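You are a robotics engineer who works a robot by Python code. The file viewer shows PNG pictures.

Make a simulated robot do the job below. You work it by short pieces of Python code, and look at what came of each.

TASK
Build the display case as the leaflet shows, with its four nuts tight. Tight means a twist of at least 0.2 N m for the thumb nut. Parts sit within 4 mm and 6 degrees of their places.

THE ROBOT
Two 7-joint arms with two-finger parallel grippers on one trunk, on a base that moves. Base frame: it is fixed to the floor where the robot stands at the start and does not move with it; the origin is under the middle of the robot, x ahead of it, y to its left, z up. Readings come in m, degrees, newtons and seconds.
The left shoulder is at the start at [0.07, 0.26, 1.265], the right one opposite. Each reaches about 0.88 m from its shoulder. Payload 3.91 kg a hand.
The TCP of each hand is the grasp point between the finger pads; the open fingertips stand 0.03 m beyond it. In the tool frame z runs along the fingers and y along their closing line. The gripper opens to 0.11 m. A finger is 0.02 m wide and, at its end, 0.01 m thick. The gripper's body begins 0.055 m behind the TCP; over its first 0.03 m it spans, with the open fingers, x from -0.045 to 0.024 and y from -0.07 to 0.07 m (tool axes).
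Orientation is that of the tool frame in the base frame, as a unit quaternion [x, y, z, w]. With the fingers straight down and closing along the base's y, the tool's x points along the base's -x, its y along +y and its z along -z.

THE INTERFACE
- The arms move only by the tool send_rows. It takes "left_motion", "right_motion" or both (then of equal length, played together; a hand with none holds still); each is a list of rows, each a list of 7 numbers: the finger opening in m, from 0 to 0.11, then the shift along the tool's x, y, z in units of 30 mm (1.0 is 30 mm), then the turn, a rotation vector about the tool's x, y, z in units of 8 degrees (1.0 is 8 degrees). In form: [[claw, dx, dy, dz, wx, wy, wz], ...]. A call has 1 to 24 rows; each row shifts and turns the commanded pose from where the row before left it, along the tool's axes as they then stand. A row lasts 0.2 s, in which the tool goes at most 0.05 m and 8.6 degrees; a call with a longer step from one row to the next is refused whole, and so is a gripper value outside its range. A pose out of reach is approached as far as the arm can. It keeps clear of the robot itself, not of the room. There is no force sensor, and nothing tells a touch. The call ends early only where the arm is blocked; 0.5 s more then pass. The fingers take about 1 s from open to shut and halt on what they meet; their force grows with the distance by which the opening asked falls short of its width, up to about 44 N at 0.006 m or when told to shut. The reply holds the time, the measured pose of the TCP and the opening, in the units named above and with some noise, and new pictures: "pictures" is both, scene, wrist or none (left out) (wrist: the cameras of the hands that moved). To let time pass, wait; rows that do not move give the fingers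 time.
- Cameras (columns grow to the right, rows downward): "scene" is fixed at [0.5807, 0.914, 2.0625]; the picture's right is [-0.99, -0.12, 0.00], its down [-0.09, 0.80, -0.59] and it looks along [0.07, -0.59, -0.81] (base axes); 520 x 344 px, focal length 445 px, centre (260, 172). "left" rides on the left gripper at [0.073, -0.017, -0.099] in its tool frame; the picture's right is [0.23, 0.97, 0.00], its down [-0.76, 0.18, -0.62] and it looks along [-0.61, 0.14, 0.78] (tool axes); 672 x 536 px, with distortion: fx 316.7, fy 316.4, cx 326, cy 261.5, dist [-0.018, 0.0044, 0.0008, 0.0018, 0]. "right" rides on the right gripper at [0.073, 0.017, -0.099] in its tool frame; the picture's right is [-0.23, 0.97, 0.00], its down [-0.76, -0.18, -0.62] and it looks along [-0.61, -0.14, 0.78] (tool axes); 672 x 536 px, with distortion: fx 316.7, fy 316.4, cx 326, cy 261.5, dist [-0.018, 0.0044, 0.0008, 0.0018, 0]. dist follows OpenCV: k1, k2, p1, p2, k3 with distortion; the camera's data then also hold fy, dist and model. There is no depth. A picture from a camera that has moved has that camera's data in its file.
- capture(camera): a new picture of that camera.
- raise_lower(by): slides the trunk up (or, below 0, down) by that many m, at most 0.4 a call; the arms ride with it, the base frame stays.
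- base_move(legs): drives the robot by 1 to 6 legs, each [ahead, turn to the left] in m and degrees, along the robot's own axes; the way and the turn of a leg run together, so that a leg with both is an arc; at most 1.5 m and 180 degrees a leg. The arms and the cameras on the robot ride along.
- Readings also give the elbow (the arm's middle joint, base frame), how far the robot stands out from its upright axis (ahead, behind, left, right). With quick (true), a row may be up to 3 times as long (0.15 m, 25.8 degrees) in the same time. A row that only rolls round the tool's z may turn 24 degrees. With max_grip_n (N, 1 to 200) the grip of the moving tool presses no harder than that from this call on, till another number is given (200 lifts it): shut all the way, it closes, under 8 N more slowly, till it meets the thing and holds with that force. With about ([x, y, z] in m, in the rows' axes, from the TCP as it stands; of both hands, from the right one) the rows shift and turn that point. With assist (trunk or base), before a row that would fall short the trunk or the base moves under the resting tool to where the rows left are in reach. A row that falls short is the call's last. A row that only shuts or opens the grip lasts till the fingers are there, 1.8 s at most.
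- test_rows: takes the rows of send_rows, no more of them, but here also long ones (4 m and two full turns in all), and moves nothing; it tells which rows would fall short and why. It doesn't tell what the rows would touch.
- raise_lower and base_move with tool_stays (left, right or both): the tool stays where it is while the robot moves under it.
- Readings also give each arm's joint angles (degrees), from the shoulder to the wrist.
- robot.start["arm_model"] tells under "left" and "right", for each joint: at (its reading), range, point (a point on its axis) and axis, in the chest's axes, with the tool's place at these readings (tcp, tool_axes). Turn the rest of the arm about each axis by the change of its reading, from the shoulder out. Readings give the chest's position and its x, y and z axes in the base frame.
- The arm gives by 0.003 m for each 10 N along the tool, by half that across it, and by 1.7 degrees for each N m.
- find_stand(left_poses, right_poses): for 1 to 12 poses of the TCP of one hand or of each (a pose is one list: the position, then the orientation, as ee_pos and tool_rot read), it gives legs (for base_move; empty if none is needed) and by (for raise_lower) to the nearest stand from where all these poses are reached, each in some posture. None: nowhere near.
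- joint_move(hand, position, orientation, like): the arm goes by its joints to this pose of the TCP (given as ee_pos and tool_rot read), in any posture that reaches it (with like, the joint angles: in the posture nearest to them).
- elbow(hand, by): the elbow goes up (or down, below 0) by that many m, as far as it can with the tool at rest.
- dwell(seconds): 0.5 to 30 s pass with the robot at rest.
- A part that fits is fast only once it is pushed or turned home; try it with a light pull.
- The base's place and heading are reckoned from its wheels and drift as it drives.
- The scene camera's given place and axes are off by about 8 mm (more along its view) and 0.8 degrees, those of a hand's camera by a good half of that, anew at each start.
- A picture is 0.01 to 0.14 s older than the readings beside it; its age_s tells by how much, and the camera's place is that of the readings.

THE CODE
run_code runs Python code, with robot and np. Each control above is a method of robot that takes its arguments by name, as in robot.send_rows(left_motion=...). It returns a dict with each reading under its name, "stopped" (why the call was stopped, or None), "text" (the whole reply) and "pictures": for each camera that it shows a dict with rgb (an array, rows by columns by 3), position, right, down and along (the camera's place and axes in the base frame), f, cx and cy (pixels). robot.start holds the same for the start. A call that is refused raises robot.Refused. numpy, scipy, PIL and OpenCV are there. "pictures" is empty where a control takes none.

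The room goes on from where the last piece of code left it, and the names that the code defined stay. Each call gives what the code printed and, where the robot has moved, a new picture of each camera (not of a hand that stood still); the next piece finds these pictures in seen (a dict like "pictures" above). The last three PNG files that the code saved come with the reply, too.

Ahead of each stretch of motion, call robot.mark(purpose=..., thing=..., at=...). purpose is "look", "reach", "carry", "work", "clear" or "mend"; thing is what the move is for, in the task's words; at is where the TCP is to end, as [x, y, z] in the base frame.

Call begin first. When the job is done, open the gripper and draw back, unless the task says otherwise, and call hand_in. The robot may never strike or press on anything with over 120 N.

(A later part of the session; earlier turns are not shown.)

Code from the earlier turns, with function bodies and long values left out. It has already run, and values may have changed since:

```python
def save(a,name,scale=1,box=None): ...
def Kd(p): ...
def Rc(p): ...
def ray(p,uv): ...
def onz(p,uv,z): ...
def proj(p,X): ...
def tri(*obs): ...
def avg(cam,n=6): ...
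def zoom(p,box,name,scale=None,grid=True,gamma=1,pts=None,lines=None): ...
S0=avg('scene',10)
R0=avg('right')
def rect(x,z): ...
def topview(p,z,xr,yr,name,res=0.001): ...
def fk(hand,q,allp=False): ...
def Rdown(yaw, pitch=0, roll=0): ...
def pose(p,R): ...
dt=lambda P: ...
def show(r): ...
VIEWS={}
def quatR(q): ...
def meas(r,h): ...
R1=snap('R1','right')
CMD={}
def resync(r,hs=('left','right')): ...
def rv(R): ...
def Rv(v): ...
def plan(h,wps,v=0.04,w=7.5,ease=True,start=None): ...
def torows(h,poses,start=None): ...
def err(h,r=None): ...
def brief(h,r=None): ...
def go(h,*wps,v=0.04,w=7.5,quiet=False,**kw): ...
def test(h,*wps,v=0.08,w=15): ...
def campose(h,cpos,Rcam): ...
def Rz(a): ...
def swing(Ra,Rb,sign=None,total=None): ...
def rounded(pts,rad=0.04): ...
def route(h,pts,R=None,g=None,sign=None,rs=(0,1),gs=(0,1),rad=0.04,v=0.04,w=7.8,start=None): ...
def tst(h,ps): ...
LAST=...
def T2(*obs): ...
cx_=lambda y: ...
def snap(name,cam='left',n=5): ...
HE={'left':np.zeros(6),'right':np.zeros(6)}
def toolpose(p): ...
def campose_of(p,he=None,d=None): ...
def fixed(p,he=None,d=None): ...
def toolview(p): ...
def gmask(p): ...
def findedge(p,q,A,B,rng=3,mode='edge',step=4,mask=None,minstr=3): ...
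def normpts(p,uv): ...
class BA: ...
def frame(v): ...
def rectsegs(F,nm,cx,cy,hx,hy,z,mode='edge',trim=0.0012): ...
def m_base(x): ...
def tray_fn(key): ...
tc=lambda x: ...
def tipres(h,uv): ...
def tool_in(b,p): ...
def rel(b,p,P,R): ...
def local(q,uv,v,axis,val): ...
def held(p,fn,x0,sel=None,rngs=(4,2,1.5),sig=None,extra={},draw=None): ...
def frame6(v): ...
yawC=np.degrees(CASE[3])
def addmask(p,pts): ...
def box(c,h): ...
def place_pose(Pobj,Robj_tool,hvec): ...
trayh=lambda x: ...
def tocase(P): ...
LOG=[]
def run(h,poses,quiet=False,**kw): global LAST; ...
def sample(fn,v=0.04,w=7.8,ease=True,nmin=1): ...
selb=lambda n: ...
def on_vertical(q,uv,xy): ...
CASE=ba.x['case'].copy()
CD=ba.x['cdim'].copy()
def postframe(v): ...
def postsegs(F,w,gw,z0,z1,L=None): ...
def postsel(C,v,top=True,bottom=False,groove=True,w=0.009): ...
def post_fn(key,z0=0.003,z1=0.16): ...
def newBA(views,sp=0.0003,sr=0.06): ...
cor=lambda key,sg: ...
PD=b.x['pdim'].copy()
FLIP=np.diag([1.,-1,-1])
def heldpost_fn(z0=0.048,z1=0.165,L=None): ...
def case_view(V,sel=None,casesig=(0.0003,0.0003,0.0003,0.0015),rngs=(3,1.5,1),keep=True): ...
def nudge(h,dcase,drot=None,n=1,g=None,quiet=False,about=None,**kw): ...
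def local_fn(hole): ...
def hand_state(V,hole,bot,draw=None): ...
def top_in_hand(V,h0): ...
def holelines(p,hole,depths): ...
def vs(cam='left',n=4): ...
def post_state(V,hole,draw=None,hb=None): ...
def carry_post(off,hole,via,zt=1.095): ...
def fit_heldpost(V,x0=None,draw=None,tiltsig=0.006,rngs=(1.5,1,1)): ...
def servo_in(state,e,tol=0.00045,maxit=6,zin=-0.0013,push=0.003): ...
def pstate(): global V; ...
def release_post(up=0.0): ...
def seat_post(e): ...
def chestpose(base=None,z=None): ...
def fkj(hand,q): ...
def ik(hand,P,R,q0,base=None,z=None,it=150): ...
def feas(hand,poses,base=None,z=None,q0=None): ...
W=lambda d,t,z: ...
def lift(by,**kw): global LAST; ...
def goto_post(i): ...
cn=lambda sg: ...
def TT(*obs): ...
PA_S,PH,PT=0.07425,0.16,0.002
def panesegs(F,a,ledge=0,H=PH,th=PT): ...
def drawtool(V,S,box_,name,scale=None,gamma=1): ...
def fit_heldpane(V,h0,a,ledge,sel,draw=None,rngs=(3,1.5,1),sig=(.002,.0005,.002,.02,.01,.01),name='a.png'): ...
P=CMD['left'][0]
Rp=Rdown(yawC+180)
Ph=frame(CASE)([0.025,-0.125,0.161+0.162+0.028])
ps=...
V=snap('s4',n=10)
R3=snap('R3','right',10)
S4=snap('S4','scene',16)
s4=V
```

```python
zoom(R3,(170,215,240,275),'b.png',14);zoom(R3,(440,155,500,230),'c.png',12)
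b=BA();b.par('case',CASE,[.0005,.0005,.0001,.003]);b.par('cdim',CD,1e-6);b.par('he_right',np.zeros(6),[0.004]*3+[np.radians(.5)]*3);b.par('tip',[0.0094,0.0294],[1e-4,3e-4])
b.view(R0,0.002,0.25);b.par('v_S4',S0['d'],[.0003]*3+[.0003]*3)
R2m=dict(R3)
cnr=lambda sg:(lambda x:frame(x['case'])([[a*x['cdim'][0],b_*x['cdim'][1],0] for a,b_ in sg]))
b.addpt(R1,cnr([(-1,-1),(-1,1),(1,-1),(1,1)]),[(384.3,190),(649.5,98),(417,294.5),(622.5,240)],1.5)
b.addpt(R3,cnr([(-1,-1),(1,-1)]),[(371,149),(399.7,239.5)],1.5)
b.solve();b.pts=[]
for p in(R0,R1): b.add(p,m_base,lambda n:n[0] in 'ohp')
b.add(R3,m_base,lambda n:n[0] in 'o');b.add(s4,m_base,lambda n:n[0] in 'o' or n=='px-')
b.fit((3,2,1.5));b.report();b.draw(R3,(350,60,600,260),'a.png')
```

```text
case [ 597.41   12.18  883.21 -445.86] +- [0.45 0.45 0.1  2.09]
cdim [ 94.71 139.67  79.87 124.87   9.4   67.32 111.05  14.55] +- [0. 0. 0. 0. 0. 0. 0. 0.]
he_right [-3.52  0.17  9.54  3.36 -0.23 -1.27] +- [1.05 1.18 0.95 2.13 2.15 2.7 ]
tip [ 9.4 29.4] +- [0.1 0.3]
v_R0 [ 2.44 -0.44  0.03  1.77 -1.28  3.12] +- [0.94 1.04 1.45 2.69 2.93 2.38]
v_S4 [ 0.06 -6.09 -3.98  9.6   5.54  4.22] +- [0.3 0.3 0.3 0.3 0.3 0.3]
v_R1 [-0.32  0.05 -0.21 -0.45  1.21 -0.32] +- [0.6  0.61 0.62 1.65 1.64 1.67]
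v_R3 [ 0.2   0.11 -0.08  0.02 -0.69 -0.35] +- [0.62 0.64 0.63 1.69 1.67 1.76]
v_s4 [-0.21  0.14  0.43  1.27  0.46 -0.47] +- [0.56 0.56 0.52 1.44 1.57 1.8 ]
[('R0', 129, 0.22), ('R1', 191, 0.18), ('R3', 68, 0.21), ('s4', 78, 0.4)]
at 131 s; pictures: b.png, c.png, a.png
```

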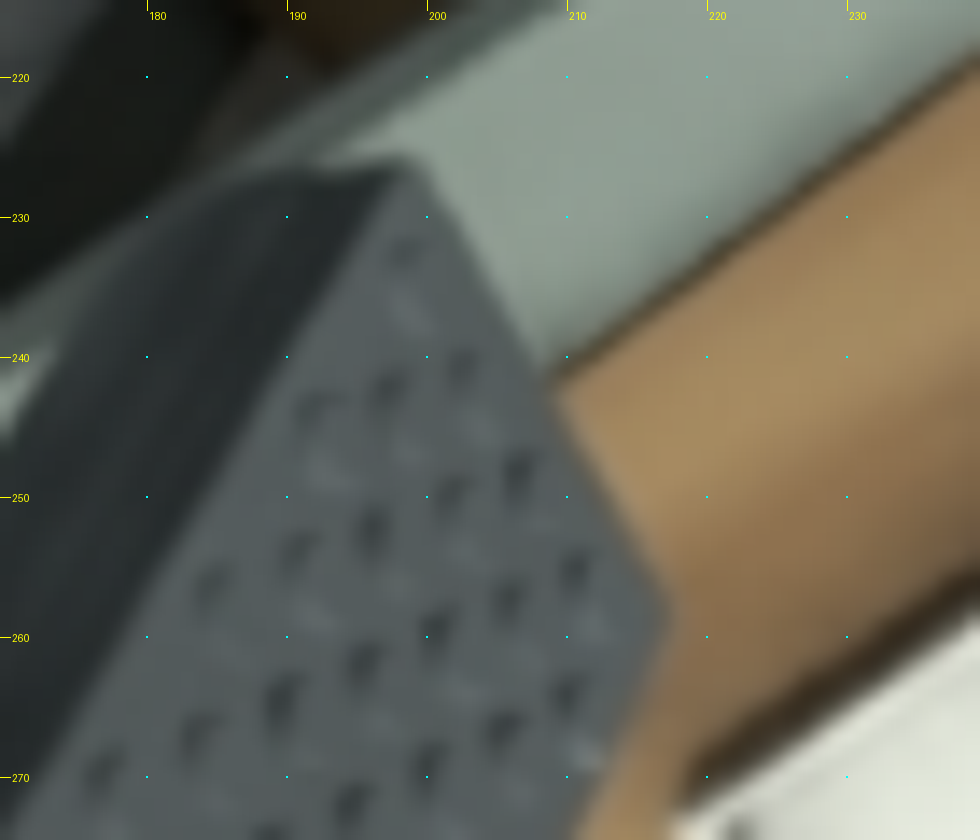

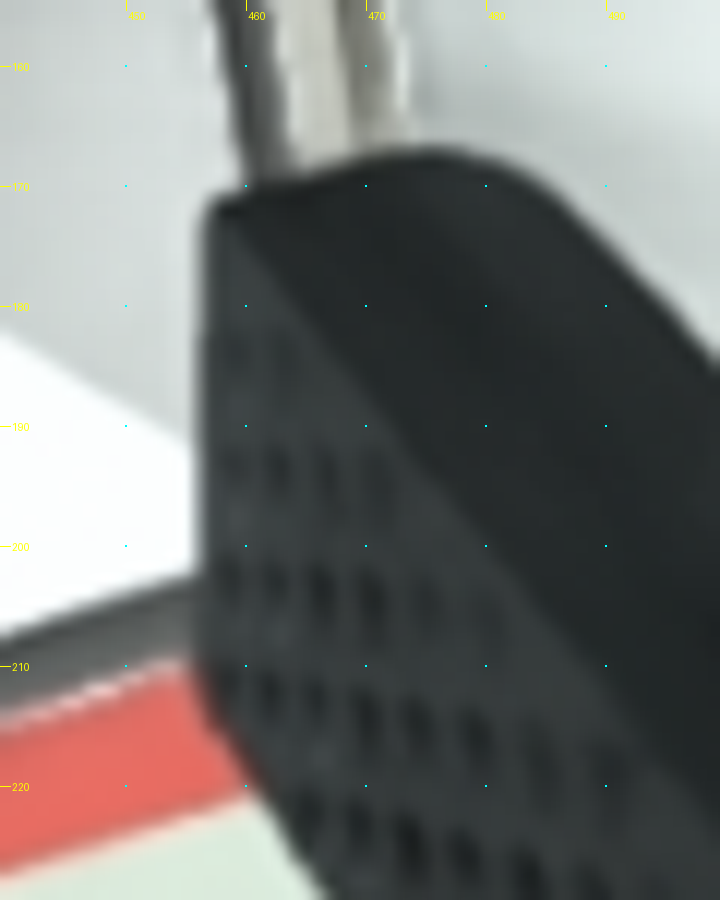

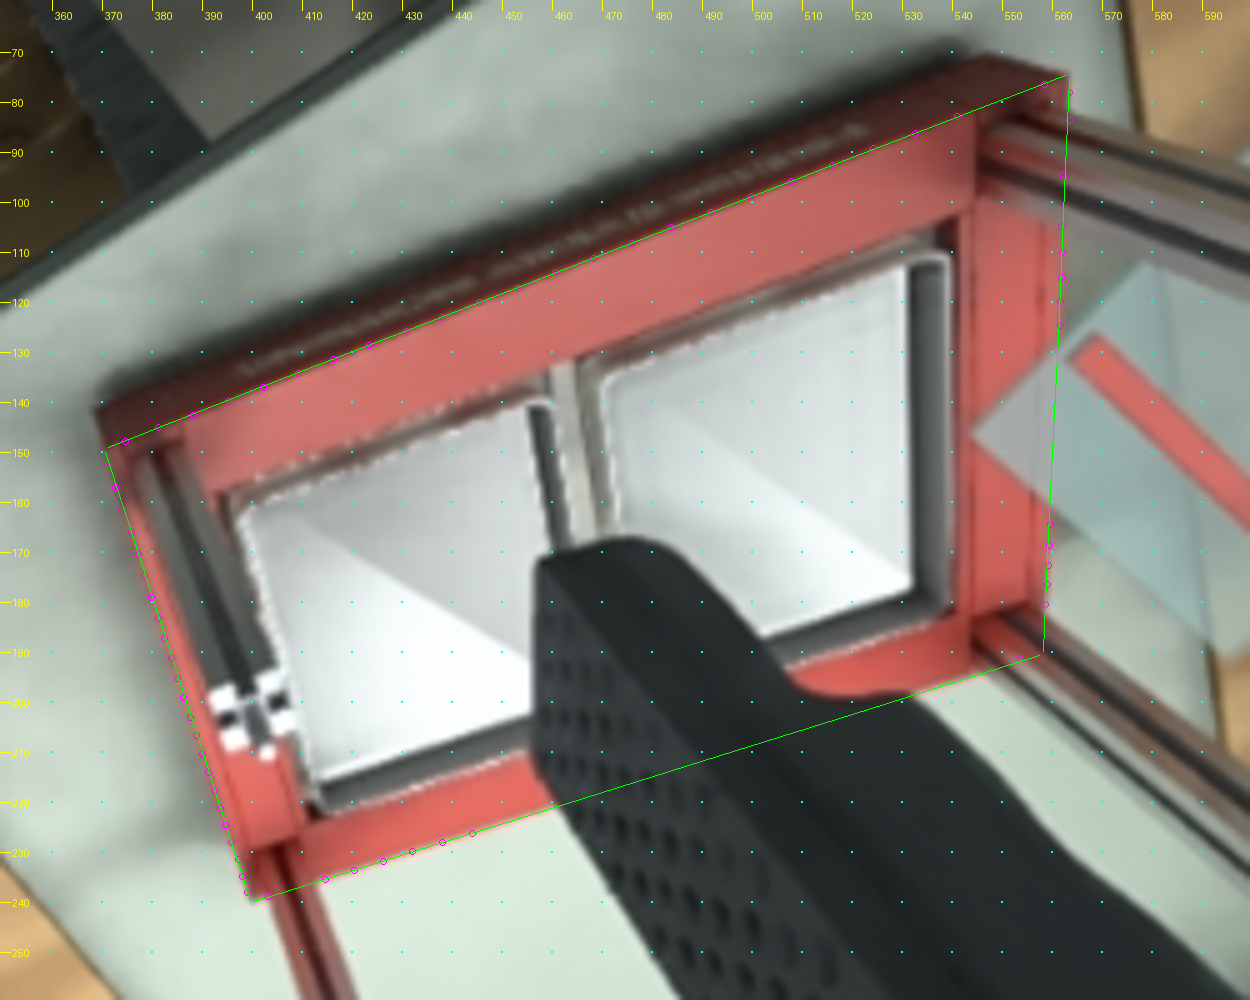

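```python
tipR=tipres('right',[(199,225),(456.6,171),(217.8,258.5),(456,212)]);b.extra.append(tipR)
b.par('pane',[0.69,0.225,0.875,0,0,np.radians(0)],[.05,.05,.03,.3,.3,.5])
b.par('pn',[0.07425,0.040,0.050,-0.040,-0.050,0.0675,0.003,-0.003,0.014,0.054],[.001]+[.005]*9)
def m_lying(x):
    F=frame6(x['pane']);a,s1_,s2_,s3_,s4_,sl,l1,l2,lh,ll=x['pn'];w=0.002
    S=[('e+',F([a,-.075,w]),F([a,.075,w]),'edge'),('e-',F([-a,-.075,0]),F([-a,.075,0]),'edge'),('v+',F([-a+.003,.08,0]),F([a-.003,.08,0]),'edge'),('v-',F([-a+.003,-.08,0]),F([a-.003,-.08,0]),'edge')]
    for i,v_ in enumerate((s1_,s2_,s3_,s4_)): S.append(('s%d'%i,F([-sl+.002,v_,w+.0002]),F([sl-.002,v_,w+.0002]),'edge'))
    for i,(u_,v0,v1) in enumerate(((sl,s1_,s2_),(-sl,s1_,s2_),(sl,s4_,s3_),(-sl,s4_,s3_))): S.append(('u%d'%i,F([u_,v0+.001,w]),F([u_,v1-.001,w]),'edge'))
    S+=[('l1',F([-ll+.002,l1,lh]),F([ll-.002,l1,lh]),'edge'),('l2',F([-ll+.002,l2,lh]),F([ll-.002,l2,lh]),'edge')]
    return S
pc=lambda sg:(lambda x:frame6(x['pane'])([[u*x['pn'][0],v_*0.08,0.0] for u,v_ in sg]))
b.addpt(S4,pc([(1,-1),(-1,-1),(-1,1),(1,1)]),[(221.5,185.3),(268,182.7),(271.5,227),(221.5,230.5)],0.7)
b.addpt(s4,pc([(-1,-1),(-1,1)]),[(123.7,63),(37,115.5)],1)
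b.addpt(R3,pc([(-1,-1),(1,-1),(-1,1)]),[(543.5,146),(595,191.5),(645.5,44.5)],1)
b.solve()
b.add(S4,m_lying,lambda n:n[0] in 'su');b.add(s4,m_lying,lambda n:n[0] in 'sul');b.add(R3,m_lying,['s2','s3','u2','u3','u1'])
b.fit((2.5,1.5,1));b.report(['he_right','case','pane','pn','v_s4','v_R3']);print(tipR(b.x).ravel())
b.draw(s4,(0,0,150,130),'a.png');b.draw(S4,(210,175,280,240),'b.png')
Fp=frame6(b.x['pane']);print(Fp([[u*.07425,v_*.08,0] for u,v_ in[(1,-1),(-1,-1),(-1,1),(1,1)]]))
```

```text
he_right [-4.02 -0.33  9.65  2.11  0.48  0.3 ] +- [0.29 0.32 0.4  1.69 1.85 1.62]
case [ 597.47   11.94  883.21 -447.04] +- [0.34 0.39 0.1  1.57]
pane [706.63 204.19 879.28 -51.87  21.5  176.17] +- [0.49 0.66 0.61 5.78 6.27 2.87]
pn [ 74.05  38.39  49.62 -38.57 -49.82  68.3    0.4    0.37  14.64  54.  ] +- [0.5  0.67 0.68 0.56 0.57 0.35 2.71 2.71 3.28 5.  ]
v_s4 [-0.16  0.04  0.34  0.91  0.08 -0.31] +- [0.54 0.54 0.5  1.39 1.5  1.48]
v_R3 [ 0.14  0.12  0.02  0.19 -0.44 -0.39] +- [0.6  0.62 0.61 1.63 1.61 1.58]
[('R0', 129, 0.18), ('R1', 191, 0.16), ('R3', 69, 0.16), ('s4', 86, 0.16), ('S4', 53, 0.23), ('s4', 81, 0.13), ('R3', 38, 0.15), ('S4', 8, 0.57), ('s4', 4, 0.62), ('R3', 6, 0.86)]
[ 0.2907  0.297   0.2626  0.1274 -0.3503 -0.9011 -0.3431  0.4598]
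[[0.7938 0.1385 0.8813]
 [0.6476 0.1126 0.8852]
 [0.6195 0.2699 0.8772]
 [0.7657 0.2958 0.8734]]
at 131 s; pictures: a.png, b.png
```

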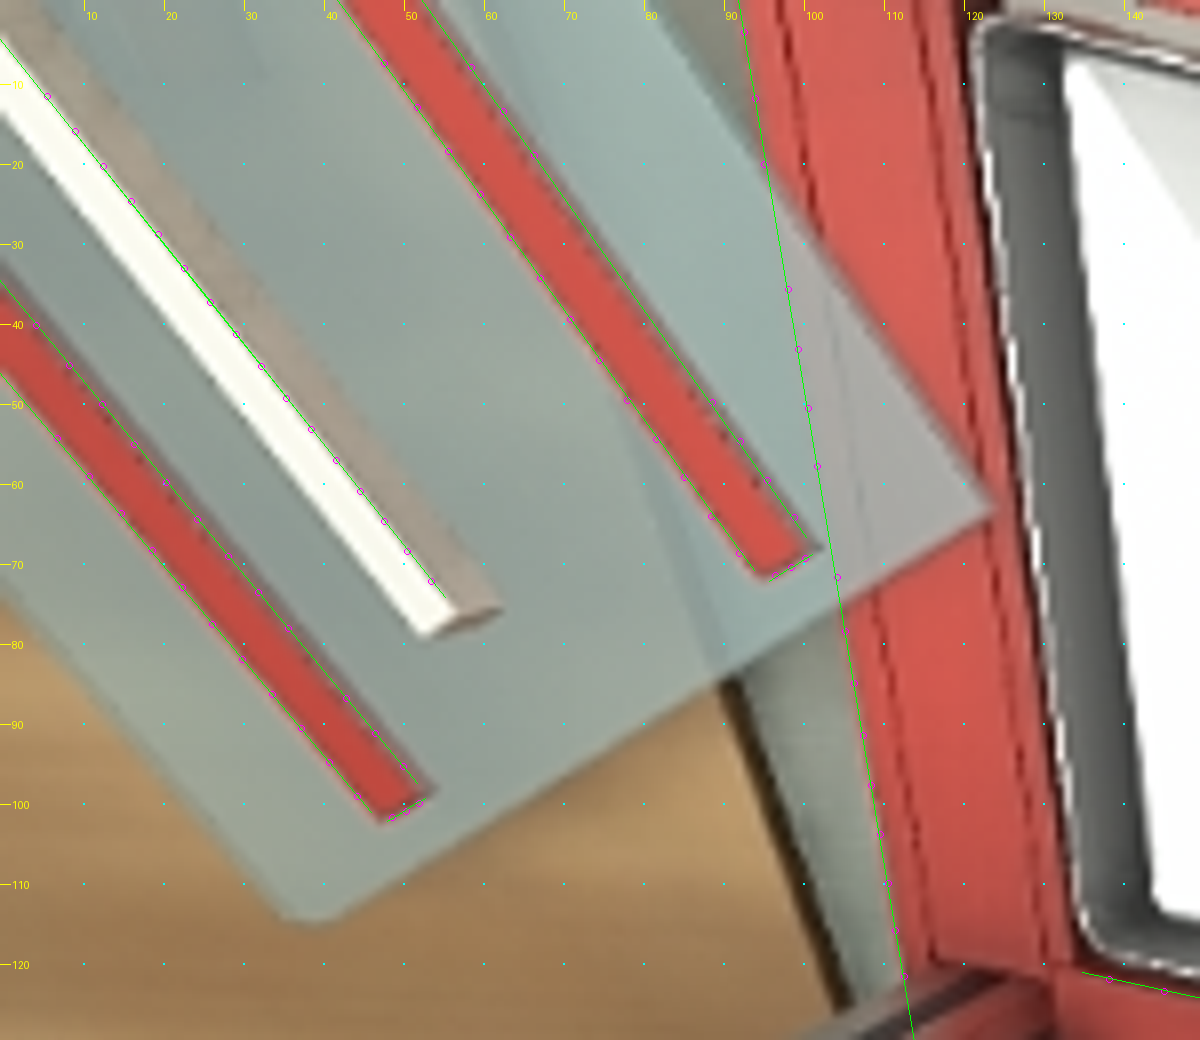

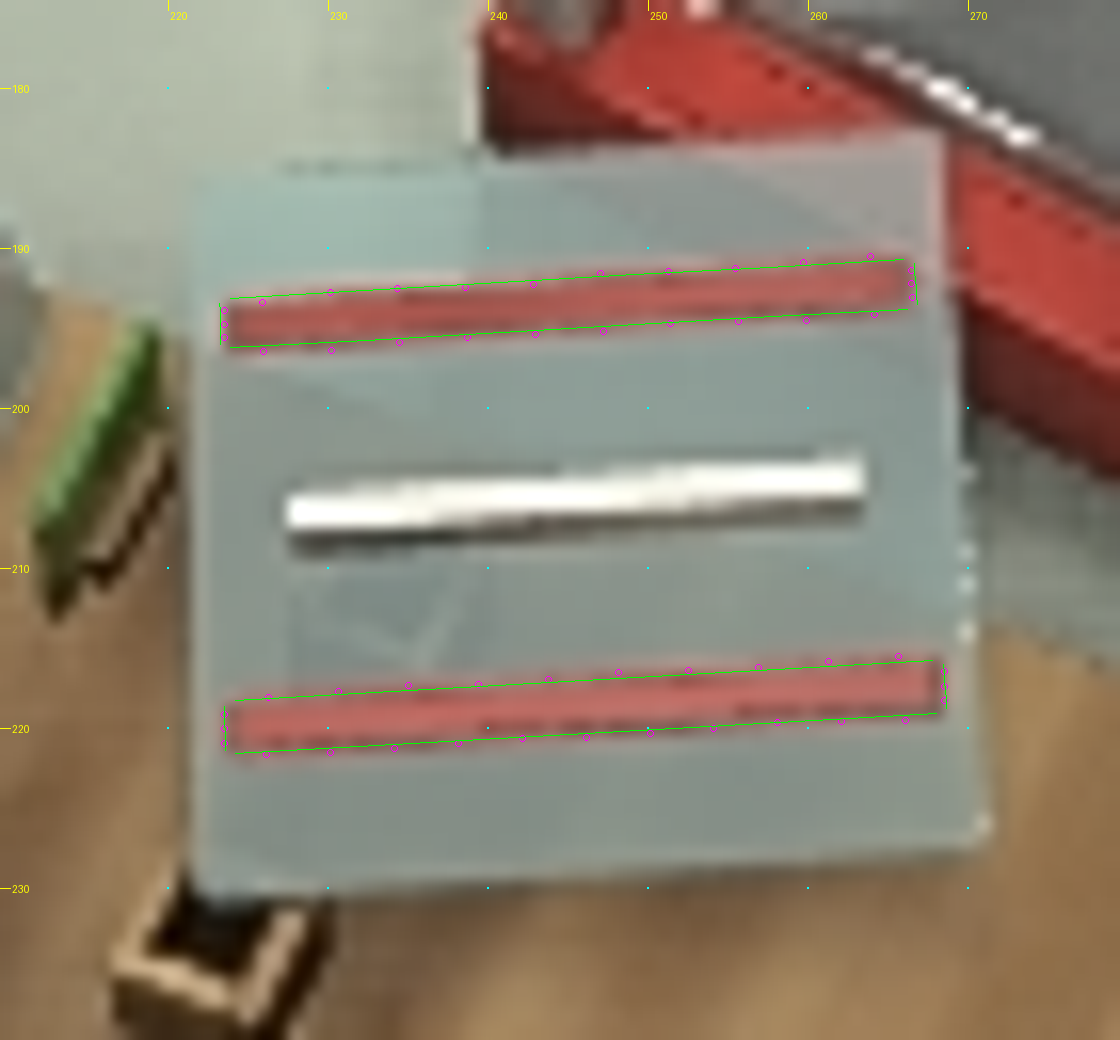

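```python
HE['right']=b.x['he_right'].copy();PANE=b.x['pane'].copy();PN=b.x['pn'].copy()
for p in(R3,s4): p['d']=b.x['v_'+p['name']].copy()
def local6(q,uv,v,axis,val):
    R=Rv(v[3:]);o=R.T@(q['position']-v[:3]);d=ray(q,uv)@R
    return o+d*((val-o[axis])/d[:,axis:axis+1])
print('ledge face',local6(fixed(s4),[(52.3,79),(56.8,76.3)],PANE,2,0.014),local6(fixed(s4),[(62,75.7)],PANE,2,0.002),local6(fixed(S4),[(245,203.7),(245,206)],PANE,2,0.014))
Rpn=Rv(PANE[3:]);Rl=np.array([Rpn[:,0],-Rpn[:,1],-Rpn[:,2]]).T
Pl=frame6(PANE)([0,0.003,0.002+0.0005+0.0315])
Rk=Rz(yawC);Rhl=np.array([Rk[:,0],[0,0,1],-Rk[:,1]]).T
Cp=frame(CASE)([0,-0.125,0.161+0.08+0.05])
Phl=Cp+Rk[:,1]*0.034-[0,0,0.003]
print(feas('left',[('ledge',Pl,Rl),('up',Pl+[0,0,0.25],Rl),('hand',Phl,Rhl),('back',Phl+Rk[:,1]*0.08,Rhl)]))
for yw,dx in((yawC,-0.02),(yawC-180,0.02)):
    q0=list(LAST['right_joint angles'])
    if dx>0: q0[6]=40
    print(yw,feas('right',[('hi',frame(CASE)([dx,-.125,0.43]),Rdown(yw)),('grip',frame(CASE)([dx,-.125,0.354]),Rdown(yw)),('seat',frame(CASE)([dx,-.125,0.143]),Rdown(yw))],q0=q0))
```

```text
ledge face [[-0.0541  0.0089  0.014 ]
 [-0.0543  0.001   0.014 ]] [[-0.0541  0.0041  0.002 ]] [[ 0.001  -0.0015  0.014 ]
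 [ 0.0013  0.0064  0.014 ]]
ledge:32(j3) up:19(j5) hand:39(j4) back:35(j4)
-25.555529333165367 hi:0(j7) grip:0(j7) seat:X14
-205.55552933316537 hi:22(j2) grip:23(j2) seat:22(j2)
at 131 s; pictures: none, as the robot has not moved
```

```python
Pl=frame6(PANE)([0,0.004,0.002+0.0315]);up=Rpn[:,2]
robot.mark(purpose='mend',thing='side pane',at=list(map(float,Pl)))
ps=route('left',[[Pl[0]-0.01,Pl[1]-0.01,1.15],Pl+up*0.13,Pl+up*0.028],Rl,0.026,rad=0.03,rs=(0,0.6),gs=(0,0.5))
if 'every' in tst('left',ps):
    run('left',ps);V=snap('m1')
    b=newBA([V]);b.par('pane',PANE,[.002]*3+[.006]*3);PN[6:9]=[0.008,0.0,0.014];b.par('pn',PN,[1e-4]*6+[.001,.001,.001,.001])
    b.add(V,m_lying,lambda n:n[0] in 'sul' or n in('e-','v+'));b.fit((4,2,1.5));b.report()
    Pt,Rt=tool_in(b,V);pn=b.x['pn'];print('ledge root in tool',Rt.T@(frame6(b.x['pane'])([0,(pn[6]+pn[7])/2,0.002])-Pt),np.degrees(rv(Rt.T@Rv(b.x['pane'][3:])@np.diag([1,-1,-1]))))
    b.draw(V,(100,0,560,340),'a.png')
```

```text
16 every row is in reach
left t 134.2 pos [0.7079, 0.2106, 0.9398] err mm [ 0.9 -0.8 -0.7] deg [ 0.12 -0.2  -0.34] grip 0.0261 q [81.7, 42.0, -122.6, 99.3, -50.1, -11.1, 9.2] chest z 1.4075 
    cam-cmd [ 1.3 -1.2 -1.4] [ 0.24 -0.19 -0.23]
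m1 cam-cmd [ 1.1 -1.9 -1. ] [ 0.24 -0.19 -0.23]
v_m1 [ 0.02  0.08  0.07  0.95 -1.6  -0.31] +- [0.66 0.66 0.66 2.03 2.   1.98]
pane [706.48 203.54 878.74 -58.22  35.1  179.02] +- [0.68 0.68 0.69 4.32 3.43 2.22]
pn [ 74.1   38.5   49.51 -38.54 -49.82  68.35   8.41   0.98  13.87  54.  ] +- [0.1  0.09 0.09 0.09 0.09 0.1  0.21 0.23 0.99 1.  ]
[('m1', 151, 0.49)]
ledge root in tool [-0.0015 -0.0009  0.0591] [-0.5461 -1.1186 -0.4332]
at 134 s; pictures: scene, left, a.png
```

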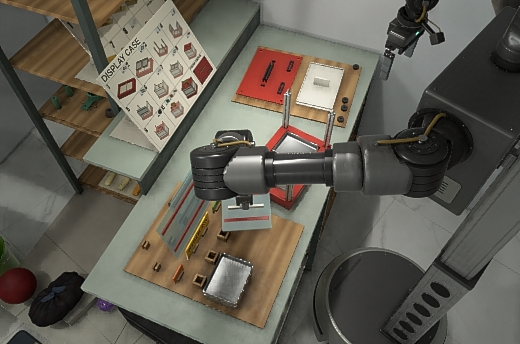

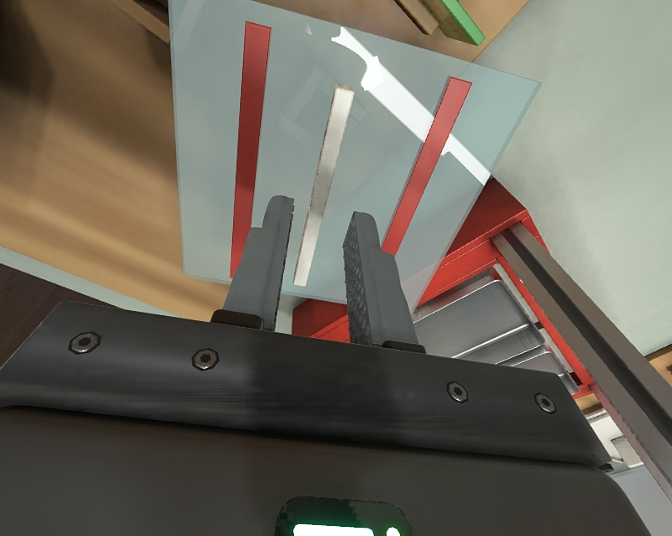

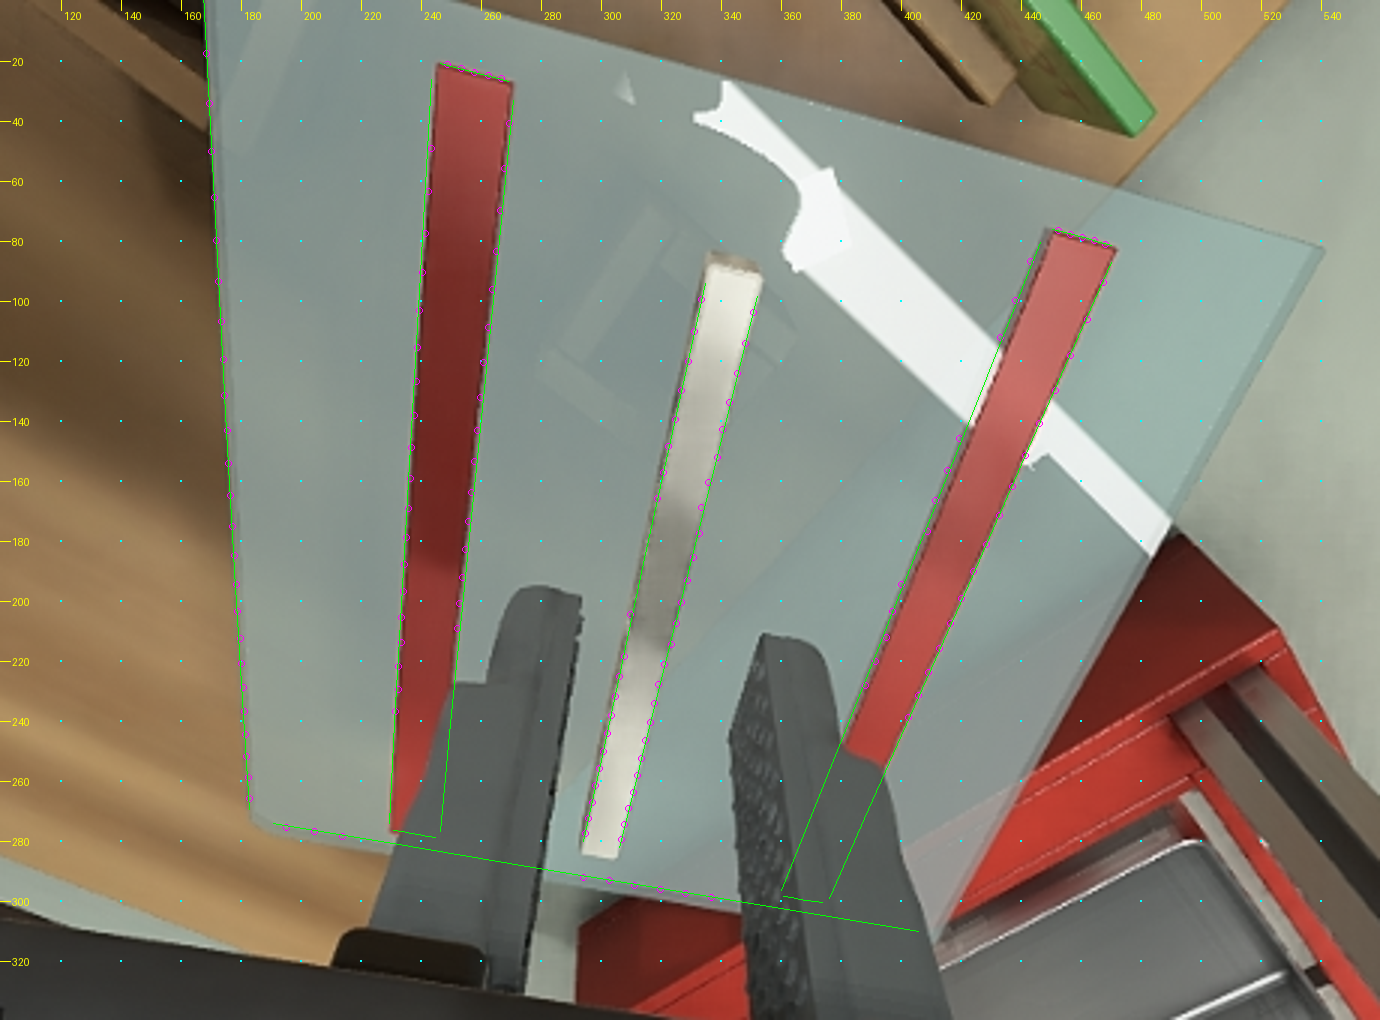

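```python
P,R,g=CMD['left'];Pg=P+R@np.array([-0.0015,-0.0009,0.0591-0.0315]);Rg=R@Rv(np.radians([-0.3,-0.5,-0.4]))
run('left',route('left',[Pg],Rg,0.02,v=0.012))
run('left',[(Pg,Rg,0.0)]*2)
def ledge_held(V,x0,draw=None):
    q=toolview(V);q['cam']='scene';q['name']='tool';q['mask']=gmask(V)
    b=BA();b.par('h',x0,[.004,.002,.004,.05,.05,.02]);b.view(q,1e-6,1e-4)
    def f(x):
        F=frame6(x['h']);G=lambda X:F(np.array(X)@FLIP.T);S=[];w=0.002;sl=0.068
        for i,v_ in enumerate((.0395,.0495,-.0395,-.0495)): S.append(('s%d'%i,G([-sl+.002,v_,w]),G([sl-.002,v_,w]),'edge'))
        for i,(u_,v0,v1) in enumerate(((sl,.0405,.0485),(sl,-.0485,-.0405),(-sl,.0405,.0485),(-sl,-.0485,-.0405))): S.append(('u%d'%i,G([u_,v0,w]),G([u_,v1,w]),'edge'))
        S+=[('e+',G([PA_S,-.075,w]),G([PA_S,.07,w]),'edge'),('v+',G([-.07,.08,w]),G([.07,.08,w]),'edge'),('v-',G([-.07,-.08,w]),G([.07,-.08,w]),'edge')]
        return S
    b.add(q,f,['s1','s3','u0','u1','u2','u3','e+','v+','v-']);b.fit((5,3,1.5));print('pane in left',(b.x['h']*1000).round(1),[(len(d),round(float(np.sqrt(np.mean(d**2))),2)) for d in b.res(b.x,True)])
    if draw: b.draw(q,draw,'a.png')
    return b.x['h']
V=snap('m2');hL=ledge_held(V,[0,0.004,0.0335,0,0,0])
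run('left',route('left',[Pg+[0.0,0.004,0.03]],v=0.012))
V=snap('m3');hL=ledge_held(V,hL,draw=(60,0,620,340))
```

```text
left t 135.9 pos [0.7042, 0.2087, 0.9124] err mm [-0.7 -1.9 -0.5] deg [-0.01 -0.11 -0.15] grip 0.024 q [78.0, 40.8, -122.3, 95.9, -47.1, -11.4, 7.6] chest z 1.4075 
    cam-cmd [-1.2 -4.4  0.5] [-0.1  -0.11 -0.14]
left t 136.7 pos [0.7044, 0.2084, 0.9125] err mm [-0.5 -2.2 -0.4] deg [-0.12 -0.12 -0.15] grip 0.0072 q [78.0, 40.8, -122.3, 95.9, -47.1, -11.3, 7.5] chest z 1.4074 
    cam-cmd [-1.1 -4.8  0.6] [-0.14 -0.11 -0.14]
m2 cam-cmd [-1.2 -4.7  0.7] [-0.14 -0.11 -0.14]
pane in left [ 1.6  5.1 35.8 -7.4 -1.3 -0. ] [(90, 0.58)]
left t 138.0 pos [0.7037, 0.2125, 0.9436] err mm [-1.2 -2.1  0.7] deg [-0.01 -0.11 -0.15] grip 0.0072 q [82.2, 42.8, -123.1, 100.6, -49.3, -10.9, 9.8] chest z 1.4086 
    cam-cmd [ 0.  -1.9  0.1] [-0.07 -0.16 -0.03]
m3 cam-cmd [-0.2 -1.8  0.3] [-0.07 -0.16 -0.03]
pane in left [ 2.7  5.1 35.8 -7.9 -2.4 -0.4] [(89, 0.53)]
at 138 s; pictures: scene, left, a.png
```

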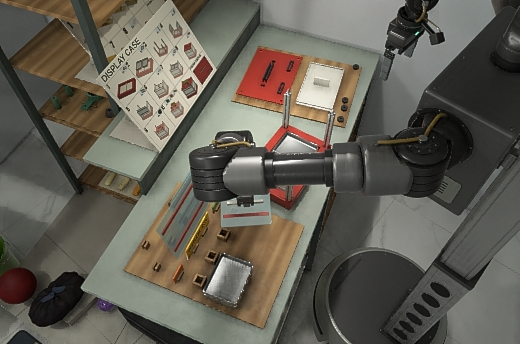

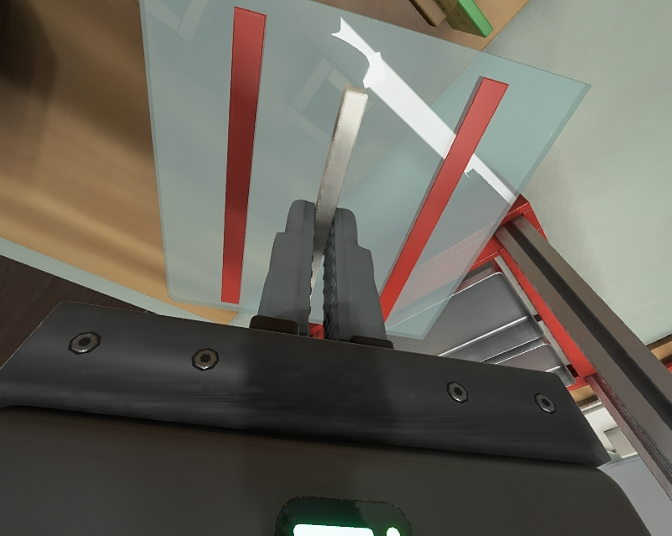

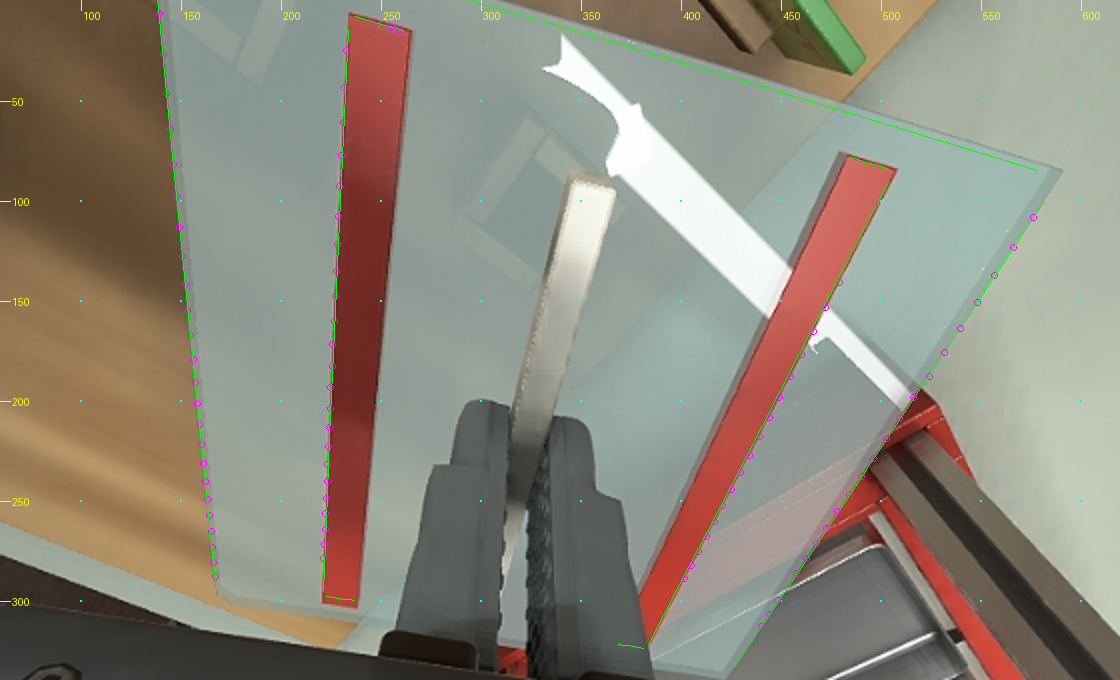

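```python
def run2(pl,pr,**kw):
    global LAST
    n=max(len(pl),len(pr));pl=pl+[pl[-1]]*(n-len(pl));pr=pr+[pr[-1]]*(n-len(pr))
    for i in range(0,n,24):
        a,b_=pl[i:i+24],pr[i:i+24]
        r=robot.send_rows(left_motion=torows('left',a),right_motion=torows('right',b_),**kw);LAST=r
        CMD['left']=list(a[-1]);CMD['right']=list(b_[-1])
        if r['stopped']:
            print(r['text']);resync(r);raise RuntimeError('stopped')
    brief('left');brief('right');return r
Phl=Cp+Rk[:,1]*0.0335-[0,0,0.004]
Pm=np.array([0.68,0.235,1.18]);P=CMD['left'][0]
pl=route('left',[P+[0,0.02,0.07],Pm],Rhl,rad=0.04,v=0.022,w=5,rs=(0.1,1))
Pr=frame(CASE)([0.02,-0.125,0.161+0.05+0.16+0.06]);Rr=Rdown(yawC-180)
pr=route('right',[Pr],Rr,0.03,sign=1,w=8)
pl2=route('left',[Phl],v=0.025,start=pl[-1])
tst('left',pl+pl2);tst('right',pr);print(len(pl),len(pr))
robot.mark(purpose='mend',thing='side pane',at=list(map(float,Phl)))
run2(pl,pr);V=snap('m4');hL=ledge_held(V,[0.002,0.0045,0.0335,0,0,0],draw=(60,0,620,340));VR=snap('r4','right')
```

```text
24 every row is in reach
24 every row is in reach
22 24
left t 143.9 pos [0.6786, 0.234, 1.18] err mm [-1.4 -1.   0. ] deg [ 0.22 -0.13 -0.02] grip 0.0072 q [67.4, 76.9, -109.9, 104.5, 18.2, 54.6, -26.3] chest z 1.4146 
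right t 143.9 pos [0.5619, -0.1084, 1.3157] err mm [0.5 0.6 1.5] deg [ 0.2  -0.16  0.15] grip 0.0302 q [123.8, 0.3, -112.7, 86.0, -69.7, 35.3, -14.1] chest z 1.4146 
m4 cam-cmd [-0.8 -1.8  0.1] [ 0.09 -0.17  0.03]
pane in left [ 3.2  5.2 35.7 -8.  -2.5 -1.5] [(103, 0.46)]
r4 cam-cmd [1.  0.3 1.7] [ 0.26 -0.17  0.17]
at 144 s; pictures: scene, right, left, a.png
```

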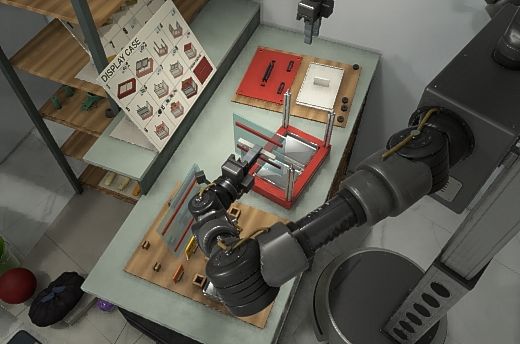

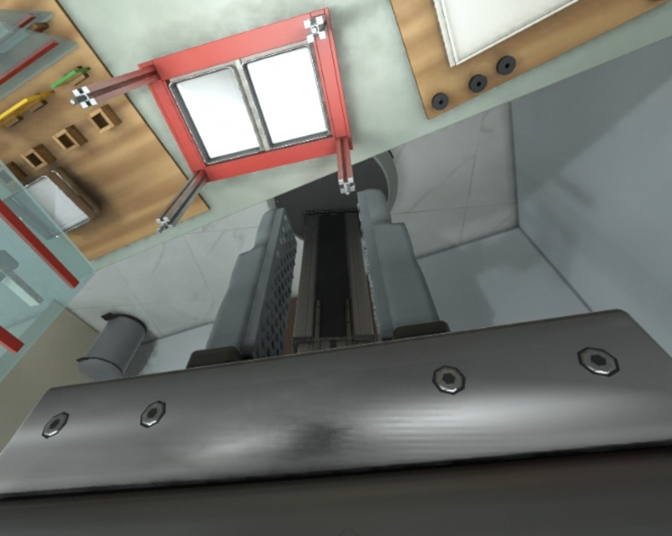

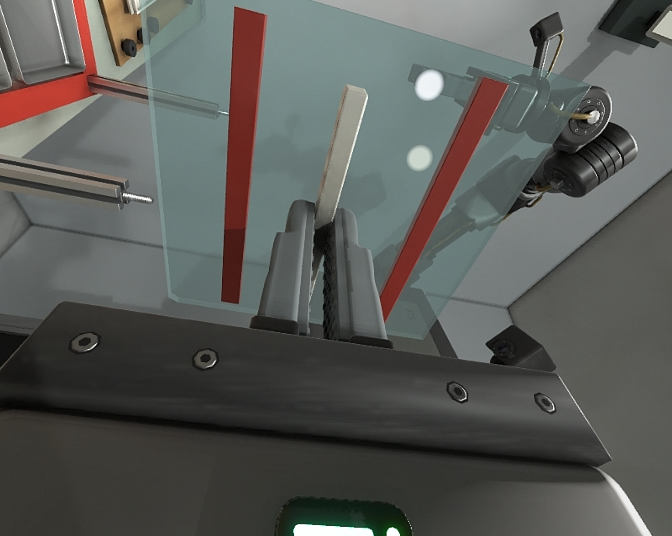

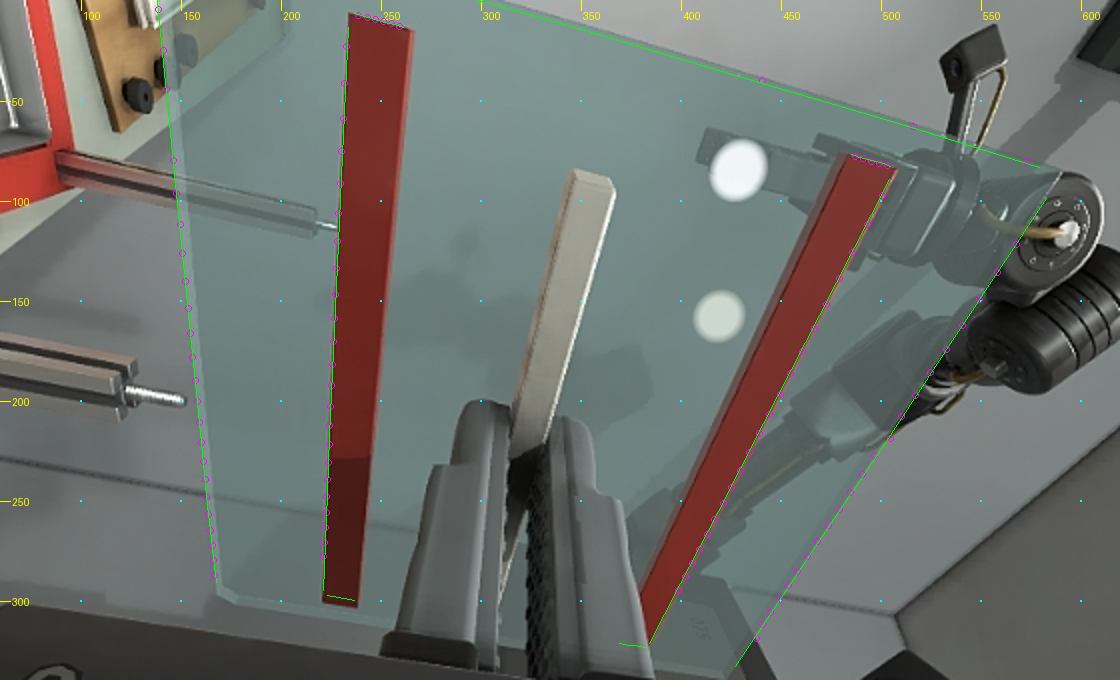

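```python
run('left',pl2);V=snap('m5');hL=ledge_held(V,[0.002,0.0045,0.0335,0,0,0]);r5=snap('r5','right',8);r4=VIEWS['r4']
HOLES={'FR':(1,-1),'NR':(-1,-1),'FL':(1,1),'NL':(-1,1)};ZT=0.161
def cpost(k):
    """post standing in its hole: params = top offset x,y and height, yaw"""
    def pv(x):
        sx,sy=HOLES[k];o=x['P'+k];c=x['case'];Rk=Rz(np.degrees(c[3]))
        top=frame(c)([sx*CD[2]+o[0],sy*CD[3]+o[1],ZT+o[2]]);t=Rk@np.array([-o[1]/0.18,o[0]/0.18,0])
        return np.r_[top,t[0],t[1],c[3]+o[3]]
    return pv,(lambda x:postsegs(postframe(pv(x))[0],PD[0],PD[1],0.004,0.15))
CP={k:cpost(k) for k in HOLES}
def postBA(views,init=None,sig=0.002,fitcase=True):
    b=newBA([v_[0] for v_ in views]);b.par('case',CASE,[.0005,.0005,.0002,.002]);b.par('cdim',CD,1e-6)
    for k in HOLES: b.par('P'+k,np.zeros(4) if init is None else init[k],[sig,sig,.0003,.015])
    for p,ks,bs in views:
        if bs: b.add(p,m_base,bs)
        for k in ks: b.add(p,CP[k][1],postsel(b.posed(p)['position'],CP[k][0](b.x)))
    return b
so=lambda n:n[0]=='o'
b=postBA([(r4,['FR','NR','FL','NL'],so),(R3,['FR','NR','FL','NL'],so),(s4,['FR','NR','NL'],so)])
b.par('he_right',HE['right'],[.0003,.0003,.0004,.002,.002,.002])
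b.fit((2.5,1.5,1));b.report();b.draw(r4,(60,0,370,240),'a.png');zoom(r5,(240,0,430,340),'b.png')
```

```text
left t 147.4 pos [0.5564, -0.0719, 1.17] err mm [-1.4 -1.7 -0.2] deg [ 0.2  -0.21 -0.1 ] grip 0.0072 q [66.4, 36.2, -104.9, 104.2, 17.1, 14.1, -26.3] chest z 1.4152 
    cam-cmd [-0.9 -3.1 -0.5] [ 0.17 -0.17 -0.03]
m5 cam-cmd [-0.8 -3.1 -0. ] [ 0.17 -0.17 -0.03]
pane in left [ 3.2  5.2 35.8 -5.2 -3.4 -2.1] [(108, 0.54)]
r5 cam-cmd [-0.1 -0.7 -0.2] [ 0.21 -0.2   0.19]
v_r4 [-0.05 -0.41  0.27  0.11 -0.24 -1.15] +- [0.45 0.46 0.41 1.42 1.39 1.06]
v_R3 [ 0.24  0.09  0.06  0.14 -0.38 -0.12] +- [0.28 0.28 0.27 0.93 0.93 0.9 ]
v_s4 [-0.32  0.24  0.59  1.07 -0.09 -0.49] +- [0.25 0.24 0.23 0.76 0.81 0.85]
case [ 597.57   12.03  883.06 -445.98] +- [0.3  0.31 0.18 1.05]
cdim [ 94.71 139.67  79.87 124.87   9.4   67.32 111.05  14.55] +- [0. 0. 0. 0. 0. 0. 0. 0.]
PFR [-0.11 -0.19 -0.42  3.31] +- [0.21 0.21 0.26 7.49]
PNR [-0.1  -0.15 -0.03 -0.17] +- [0.25 0.24 0.24 8.74]
PFL [-0.1  -0.42  0.01 -1.69] +- [0.25 0.29 0.25 9.25]
PNL [ 0.07 -0.39 -0.19 -6.28] +- [0.22 0.24 0.22 8.29]
he_right [-4.1  -0.22  9.5   2.22  0.17 -0.01] +- [0.27 0.26 0.31 0.98 0.96 1.13]
[('r4', 94, 0.17), ('r4', 29, 0.25), ('r4', 50, 0.24), ('r4', 78, 0.17), ('r4', 90, 0.25), ('R3', 69, 0.23), ('R3', 70, 0.23), ('R3', 55, 0.19), ('R3', 104, 0.18), ('R3', 136, 0.13), ('s4', 67, 0.24), ('s4', 29, 0.26), ('s4', 37, 0.23), ('s4', 148, 0.15)]
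at 147 s; pictures: scene, left, a.png, b.png
```

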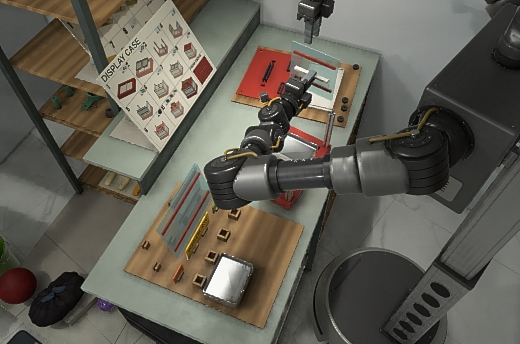

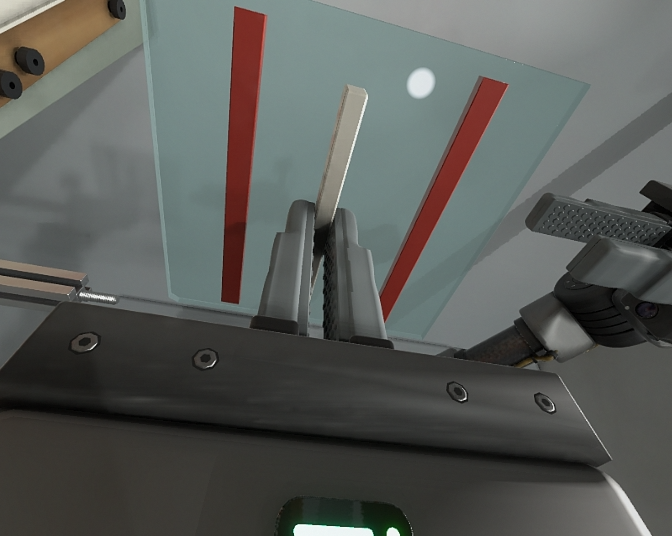

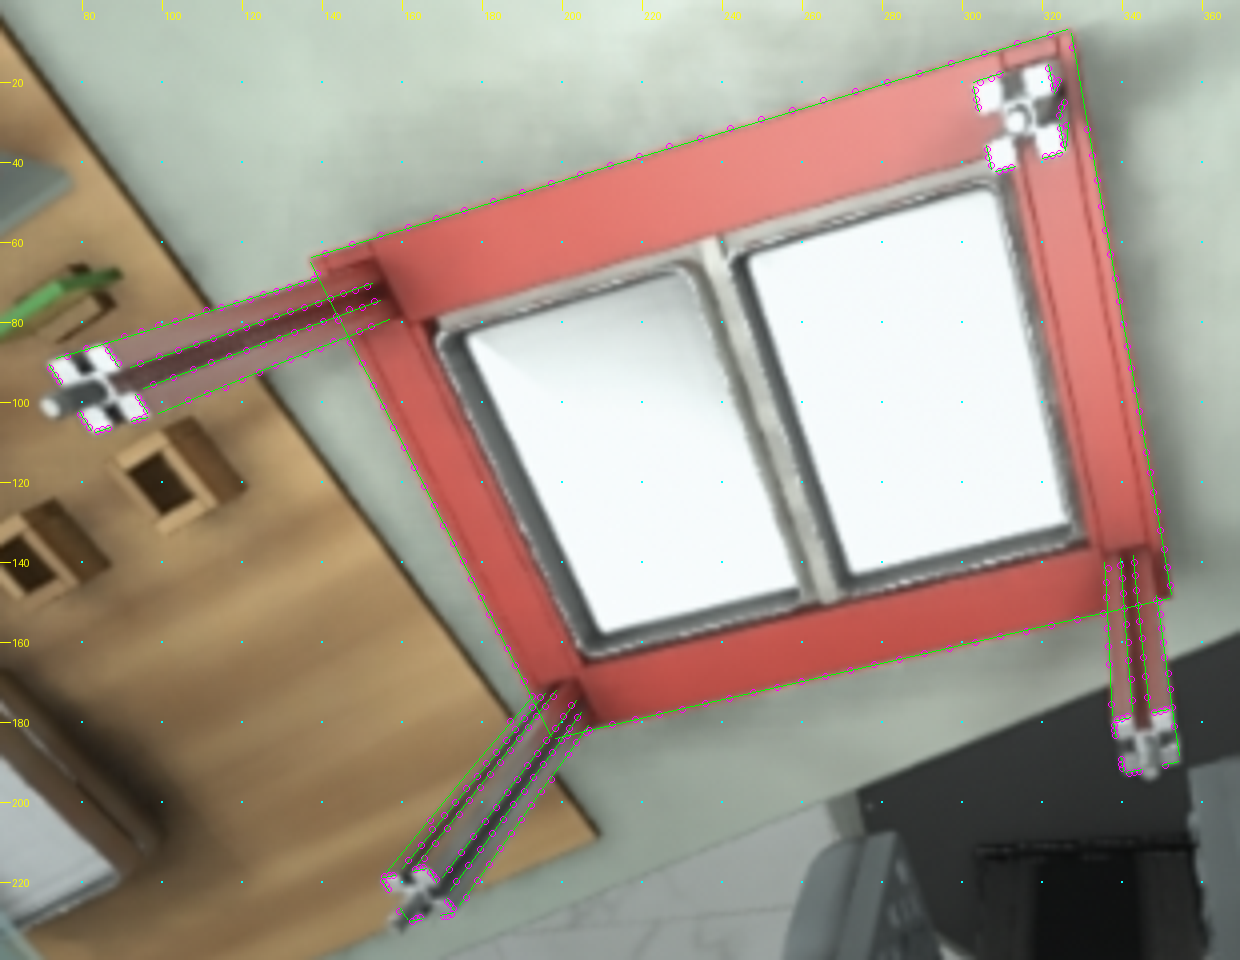

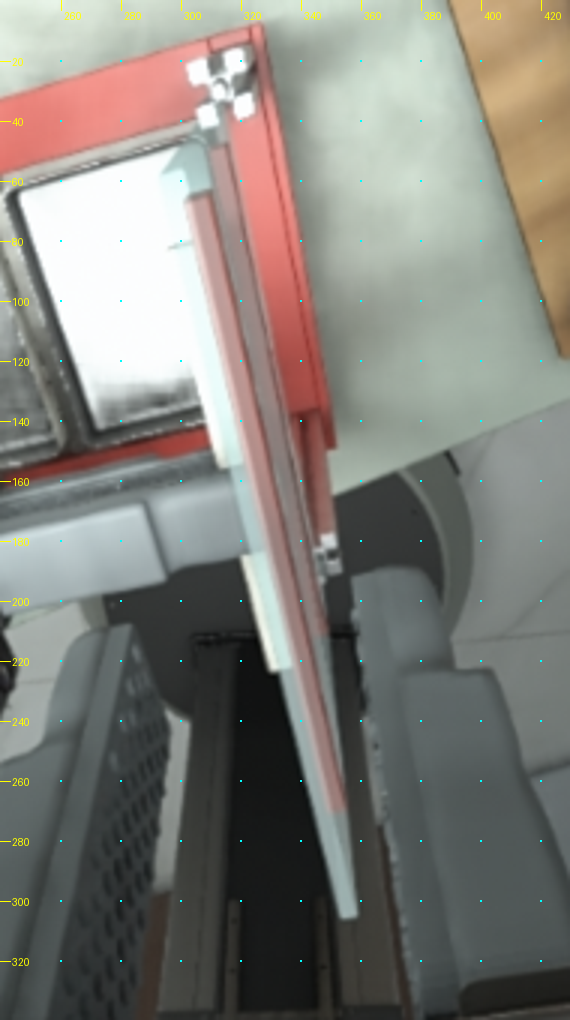

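```python
HE['right']=b.x['he_right'].copy();CASE=b.x['case'].copy();POFF={k:b.x['P'+k].copy() for k in HOLES};r4['d']=b.x['v_r4'].copy()
PtL,RtL=toolpose(V);PtR,RtR=toolpose(r5)
top=PtL+RtL@np.array([0.002,0.0845,0.0343]);o=RtR.T@(top-PtR);print('top in right',o)
def pane_fit(V,h0,a,sel,sig=(.002,.003,.003,.015,.01,.01),rngs=(4,2,1.5),draw=None,ledge=0,name='a.png',pts=None):
    q=toolview(V);q['cam']='scene';q['name']='tool';q['mask']=gmask(V)
    b=BA();b.par('h',h0,sig);b.view(q,1e-6,1e-4)
    if pts:
        b.addpt(q,lambda x:frame6(x['h'])([p_[0] for p_ in pts]),[p_[1] for p_ in pts],0.6);b.solve()
    if sel: b.add(q,lambda x:panesegs(frame6(x['h']),a,ledge),sel);b.fit(rngs)
    h=b.x['h'];F=frame6(h)
    print('pane',(h*1000).round(2),'+-',(b.sd['h']*1000).round(1),'corners',(F([[a,0,PH],[-a,0,PH]])*1000).round(2).tolist(),[(len(d),round(float(np.sqrt(np.mean(d**2))),2)) for d in b.res(b.x,True)])
    if draw: drawtool(V,panesegs(F,a,ledge),draw,name)
    return h
drawtool(r5,panesegs(frame6(np.r_[o,0,0,0]),PA_S,-1),(270,20,390,320),'a.png')
hR=pane_fit(r5,np.r_[o,0,0,0],PA_S,None,pts=[([-PA_S,-.002,0],(353.3,306)),([-PA_S,.002,0],(358.7,304.7)),([PA_S,-.002,0],(293,57))],draw=(270,20,390,320),name='b.png',ledge=-1)
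```

```text
top in right [-0.0183  0.0038  0.0599]
pane [-16.39   1.29  61.55   0.59   0.09  10.01] +- [ 0.2  0.2  0.9 15.   9.6  2.7] corners [[57.87, 1.94, 221.55], [-90.62, 0.45, 221.56]] [(6, 0.18)]
at 147 s; pictures: a.png, b.png
```

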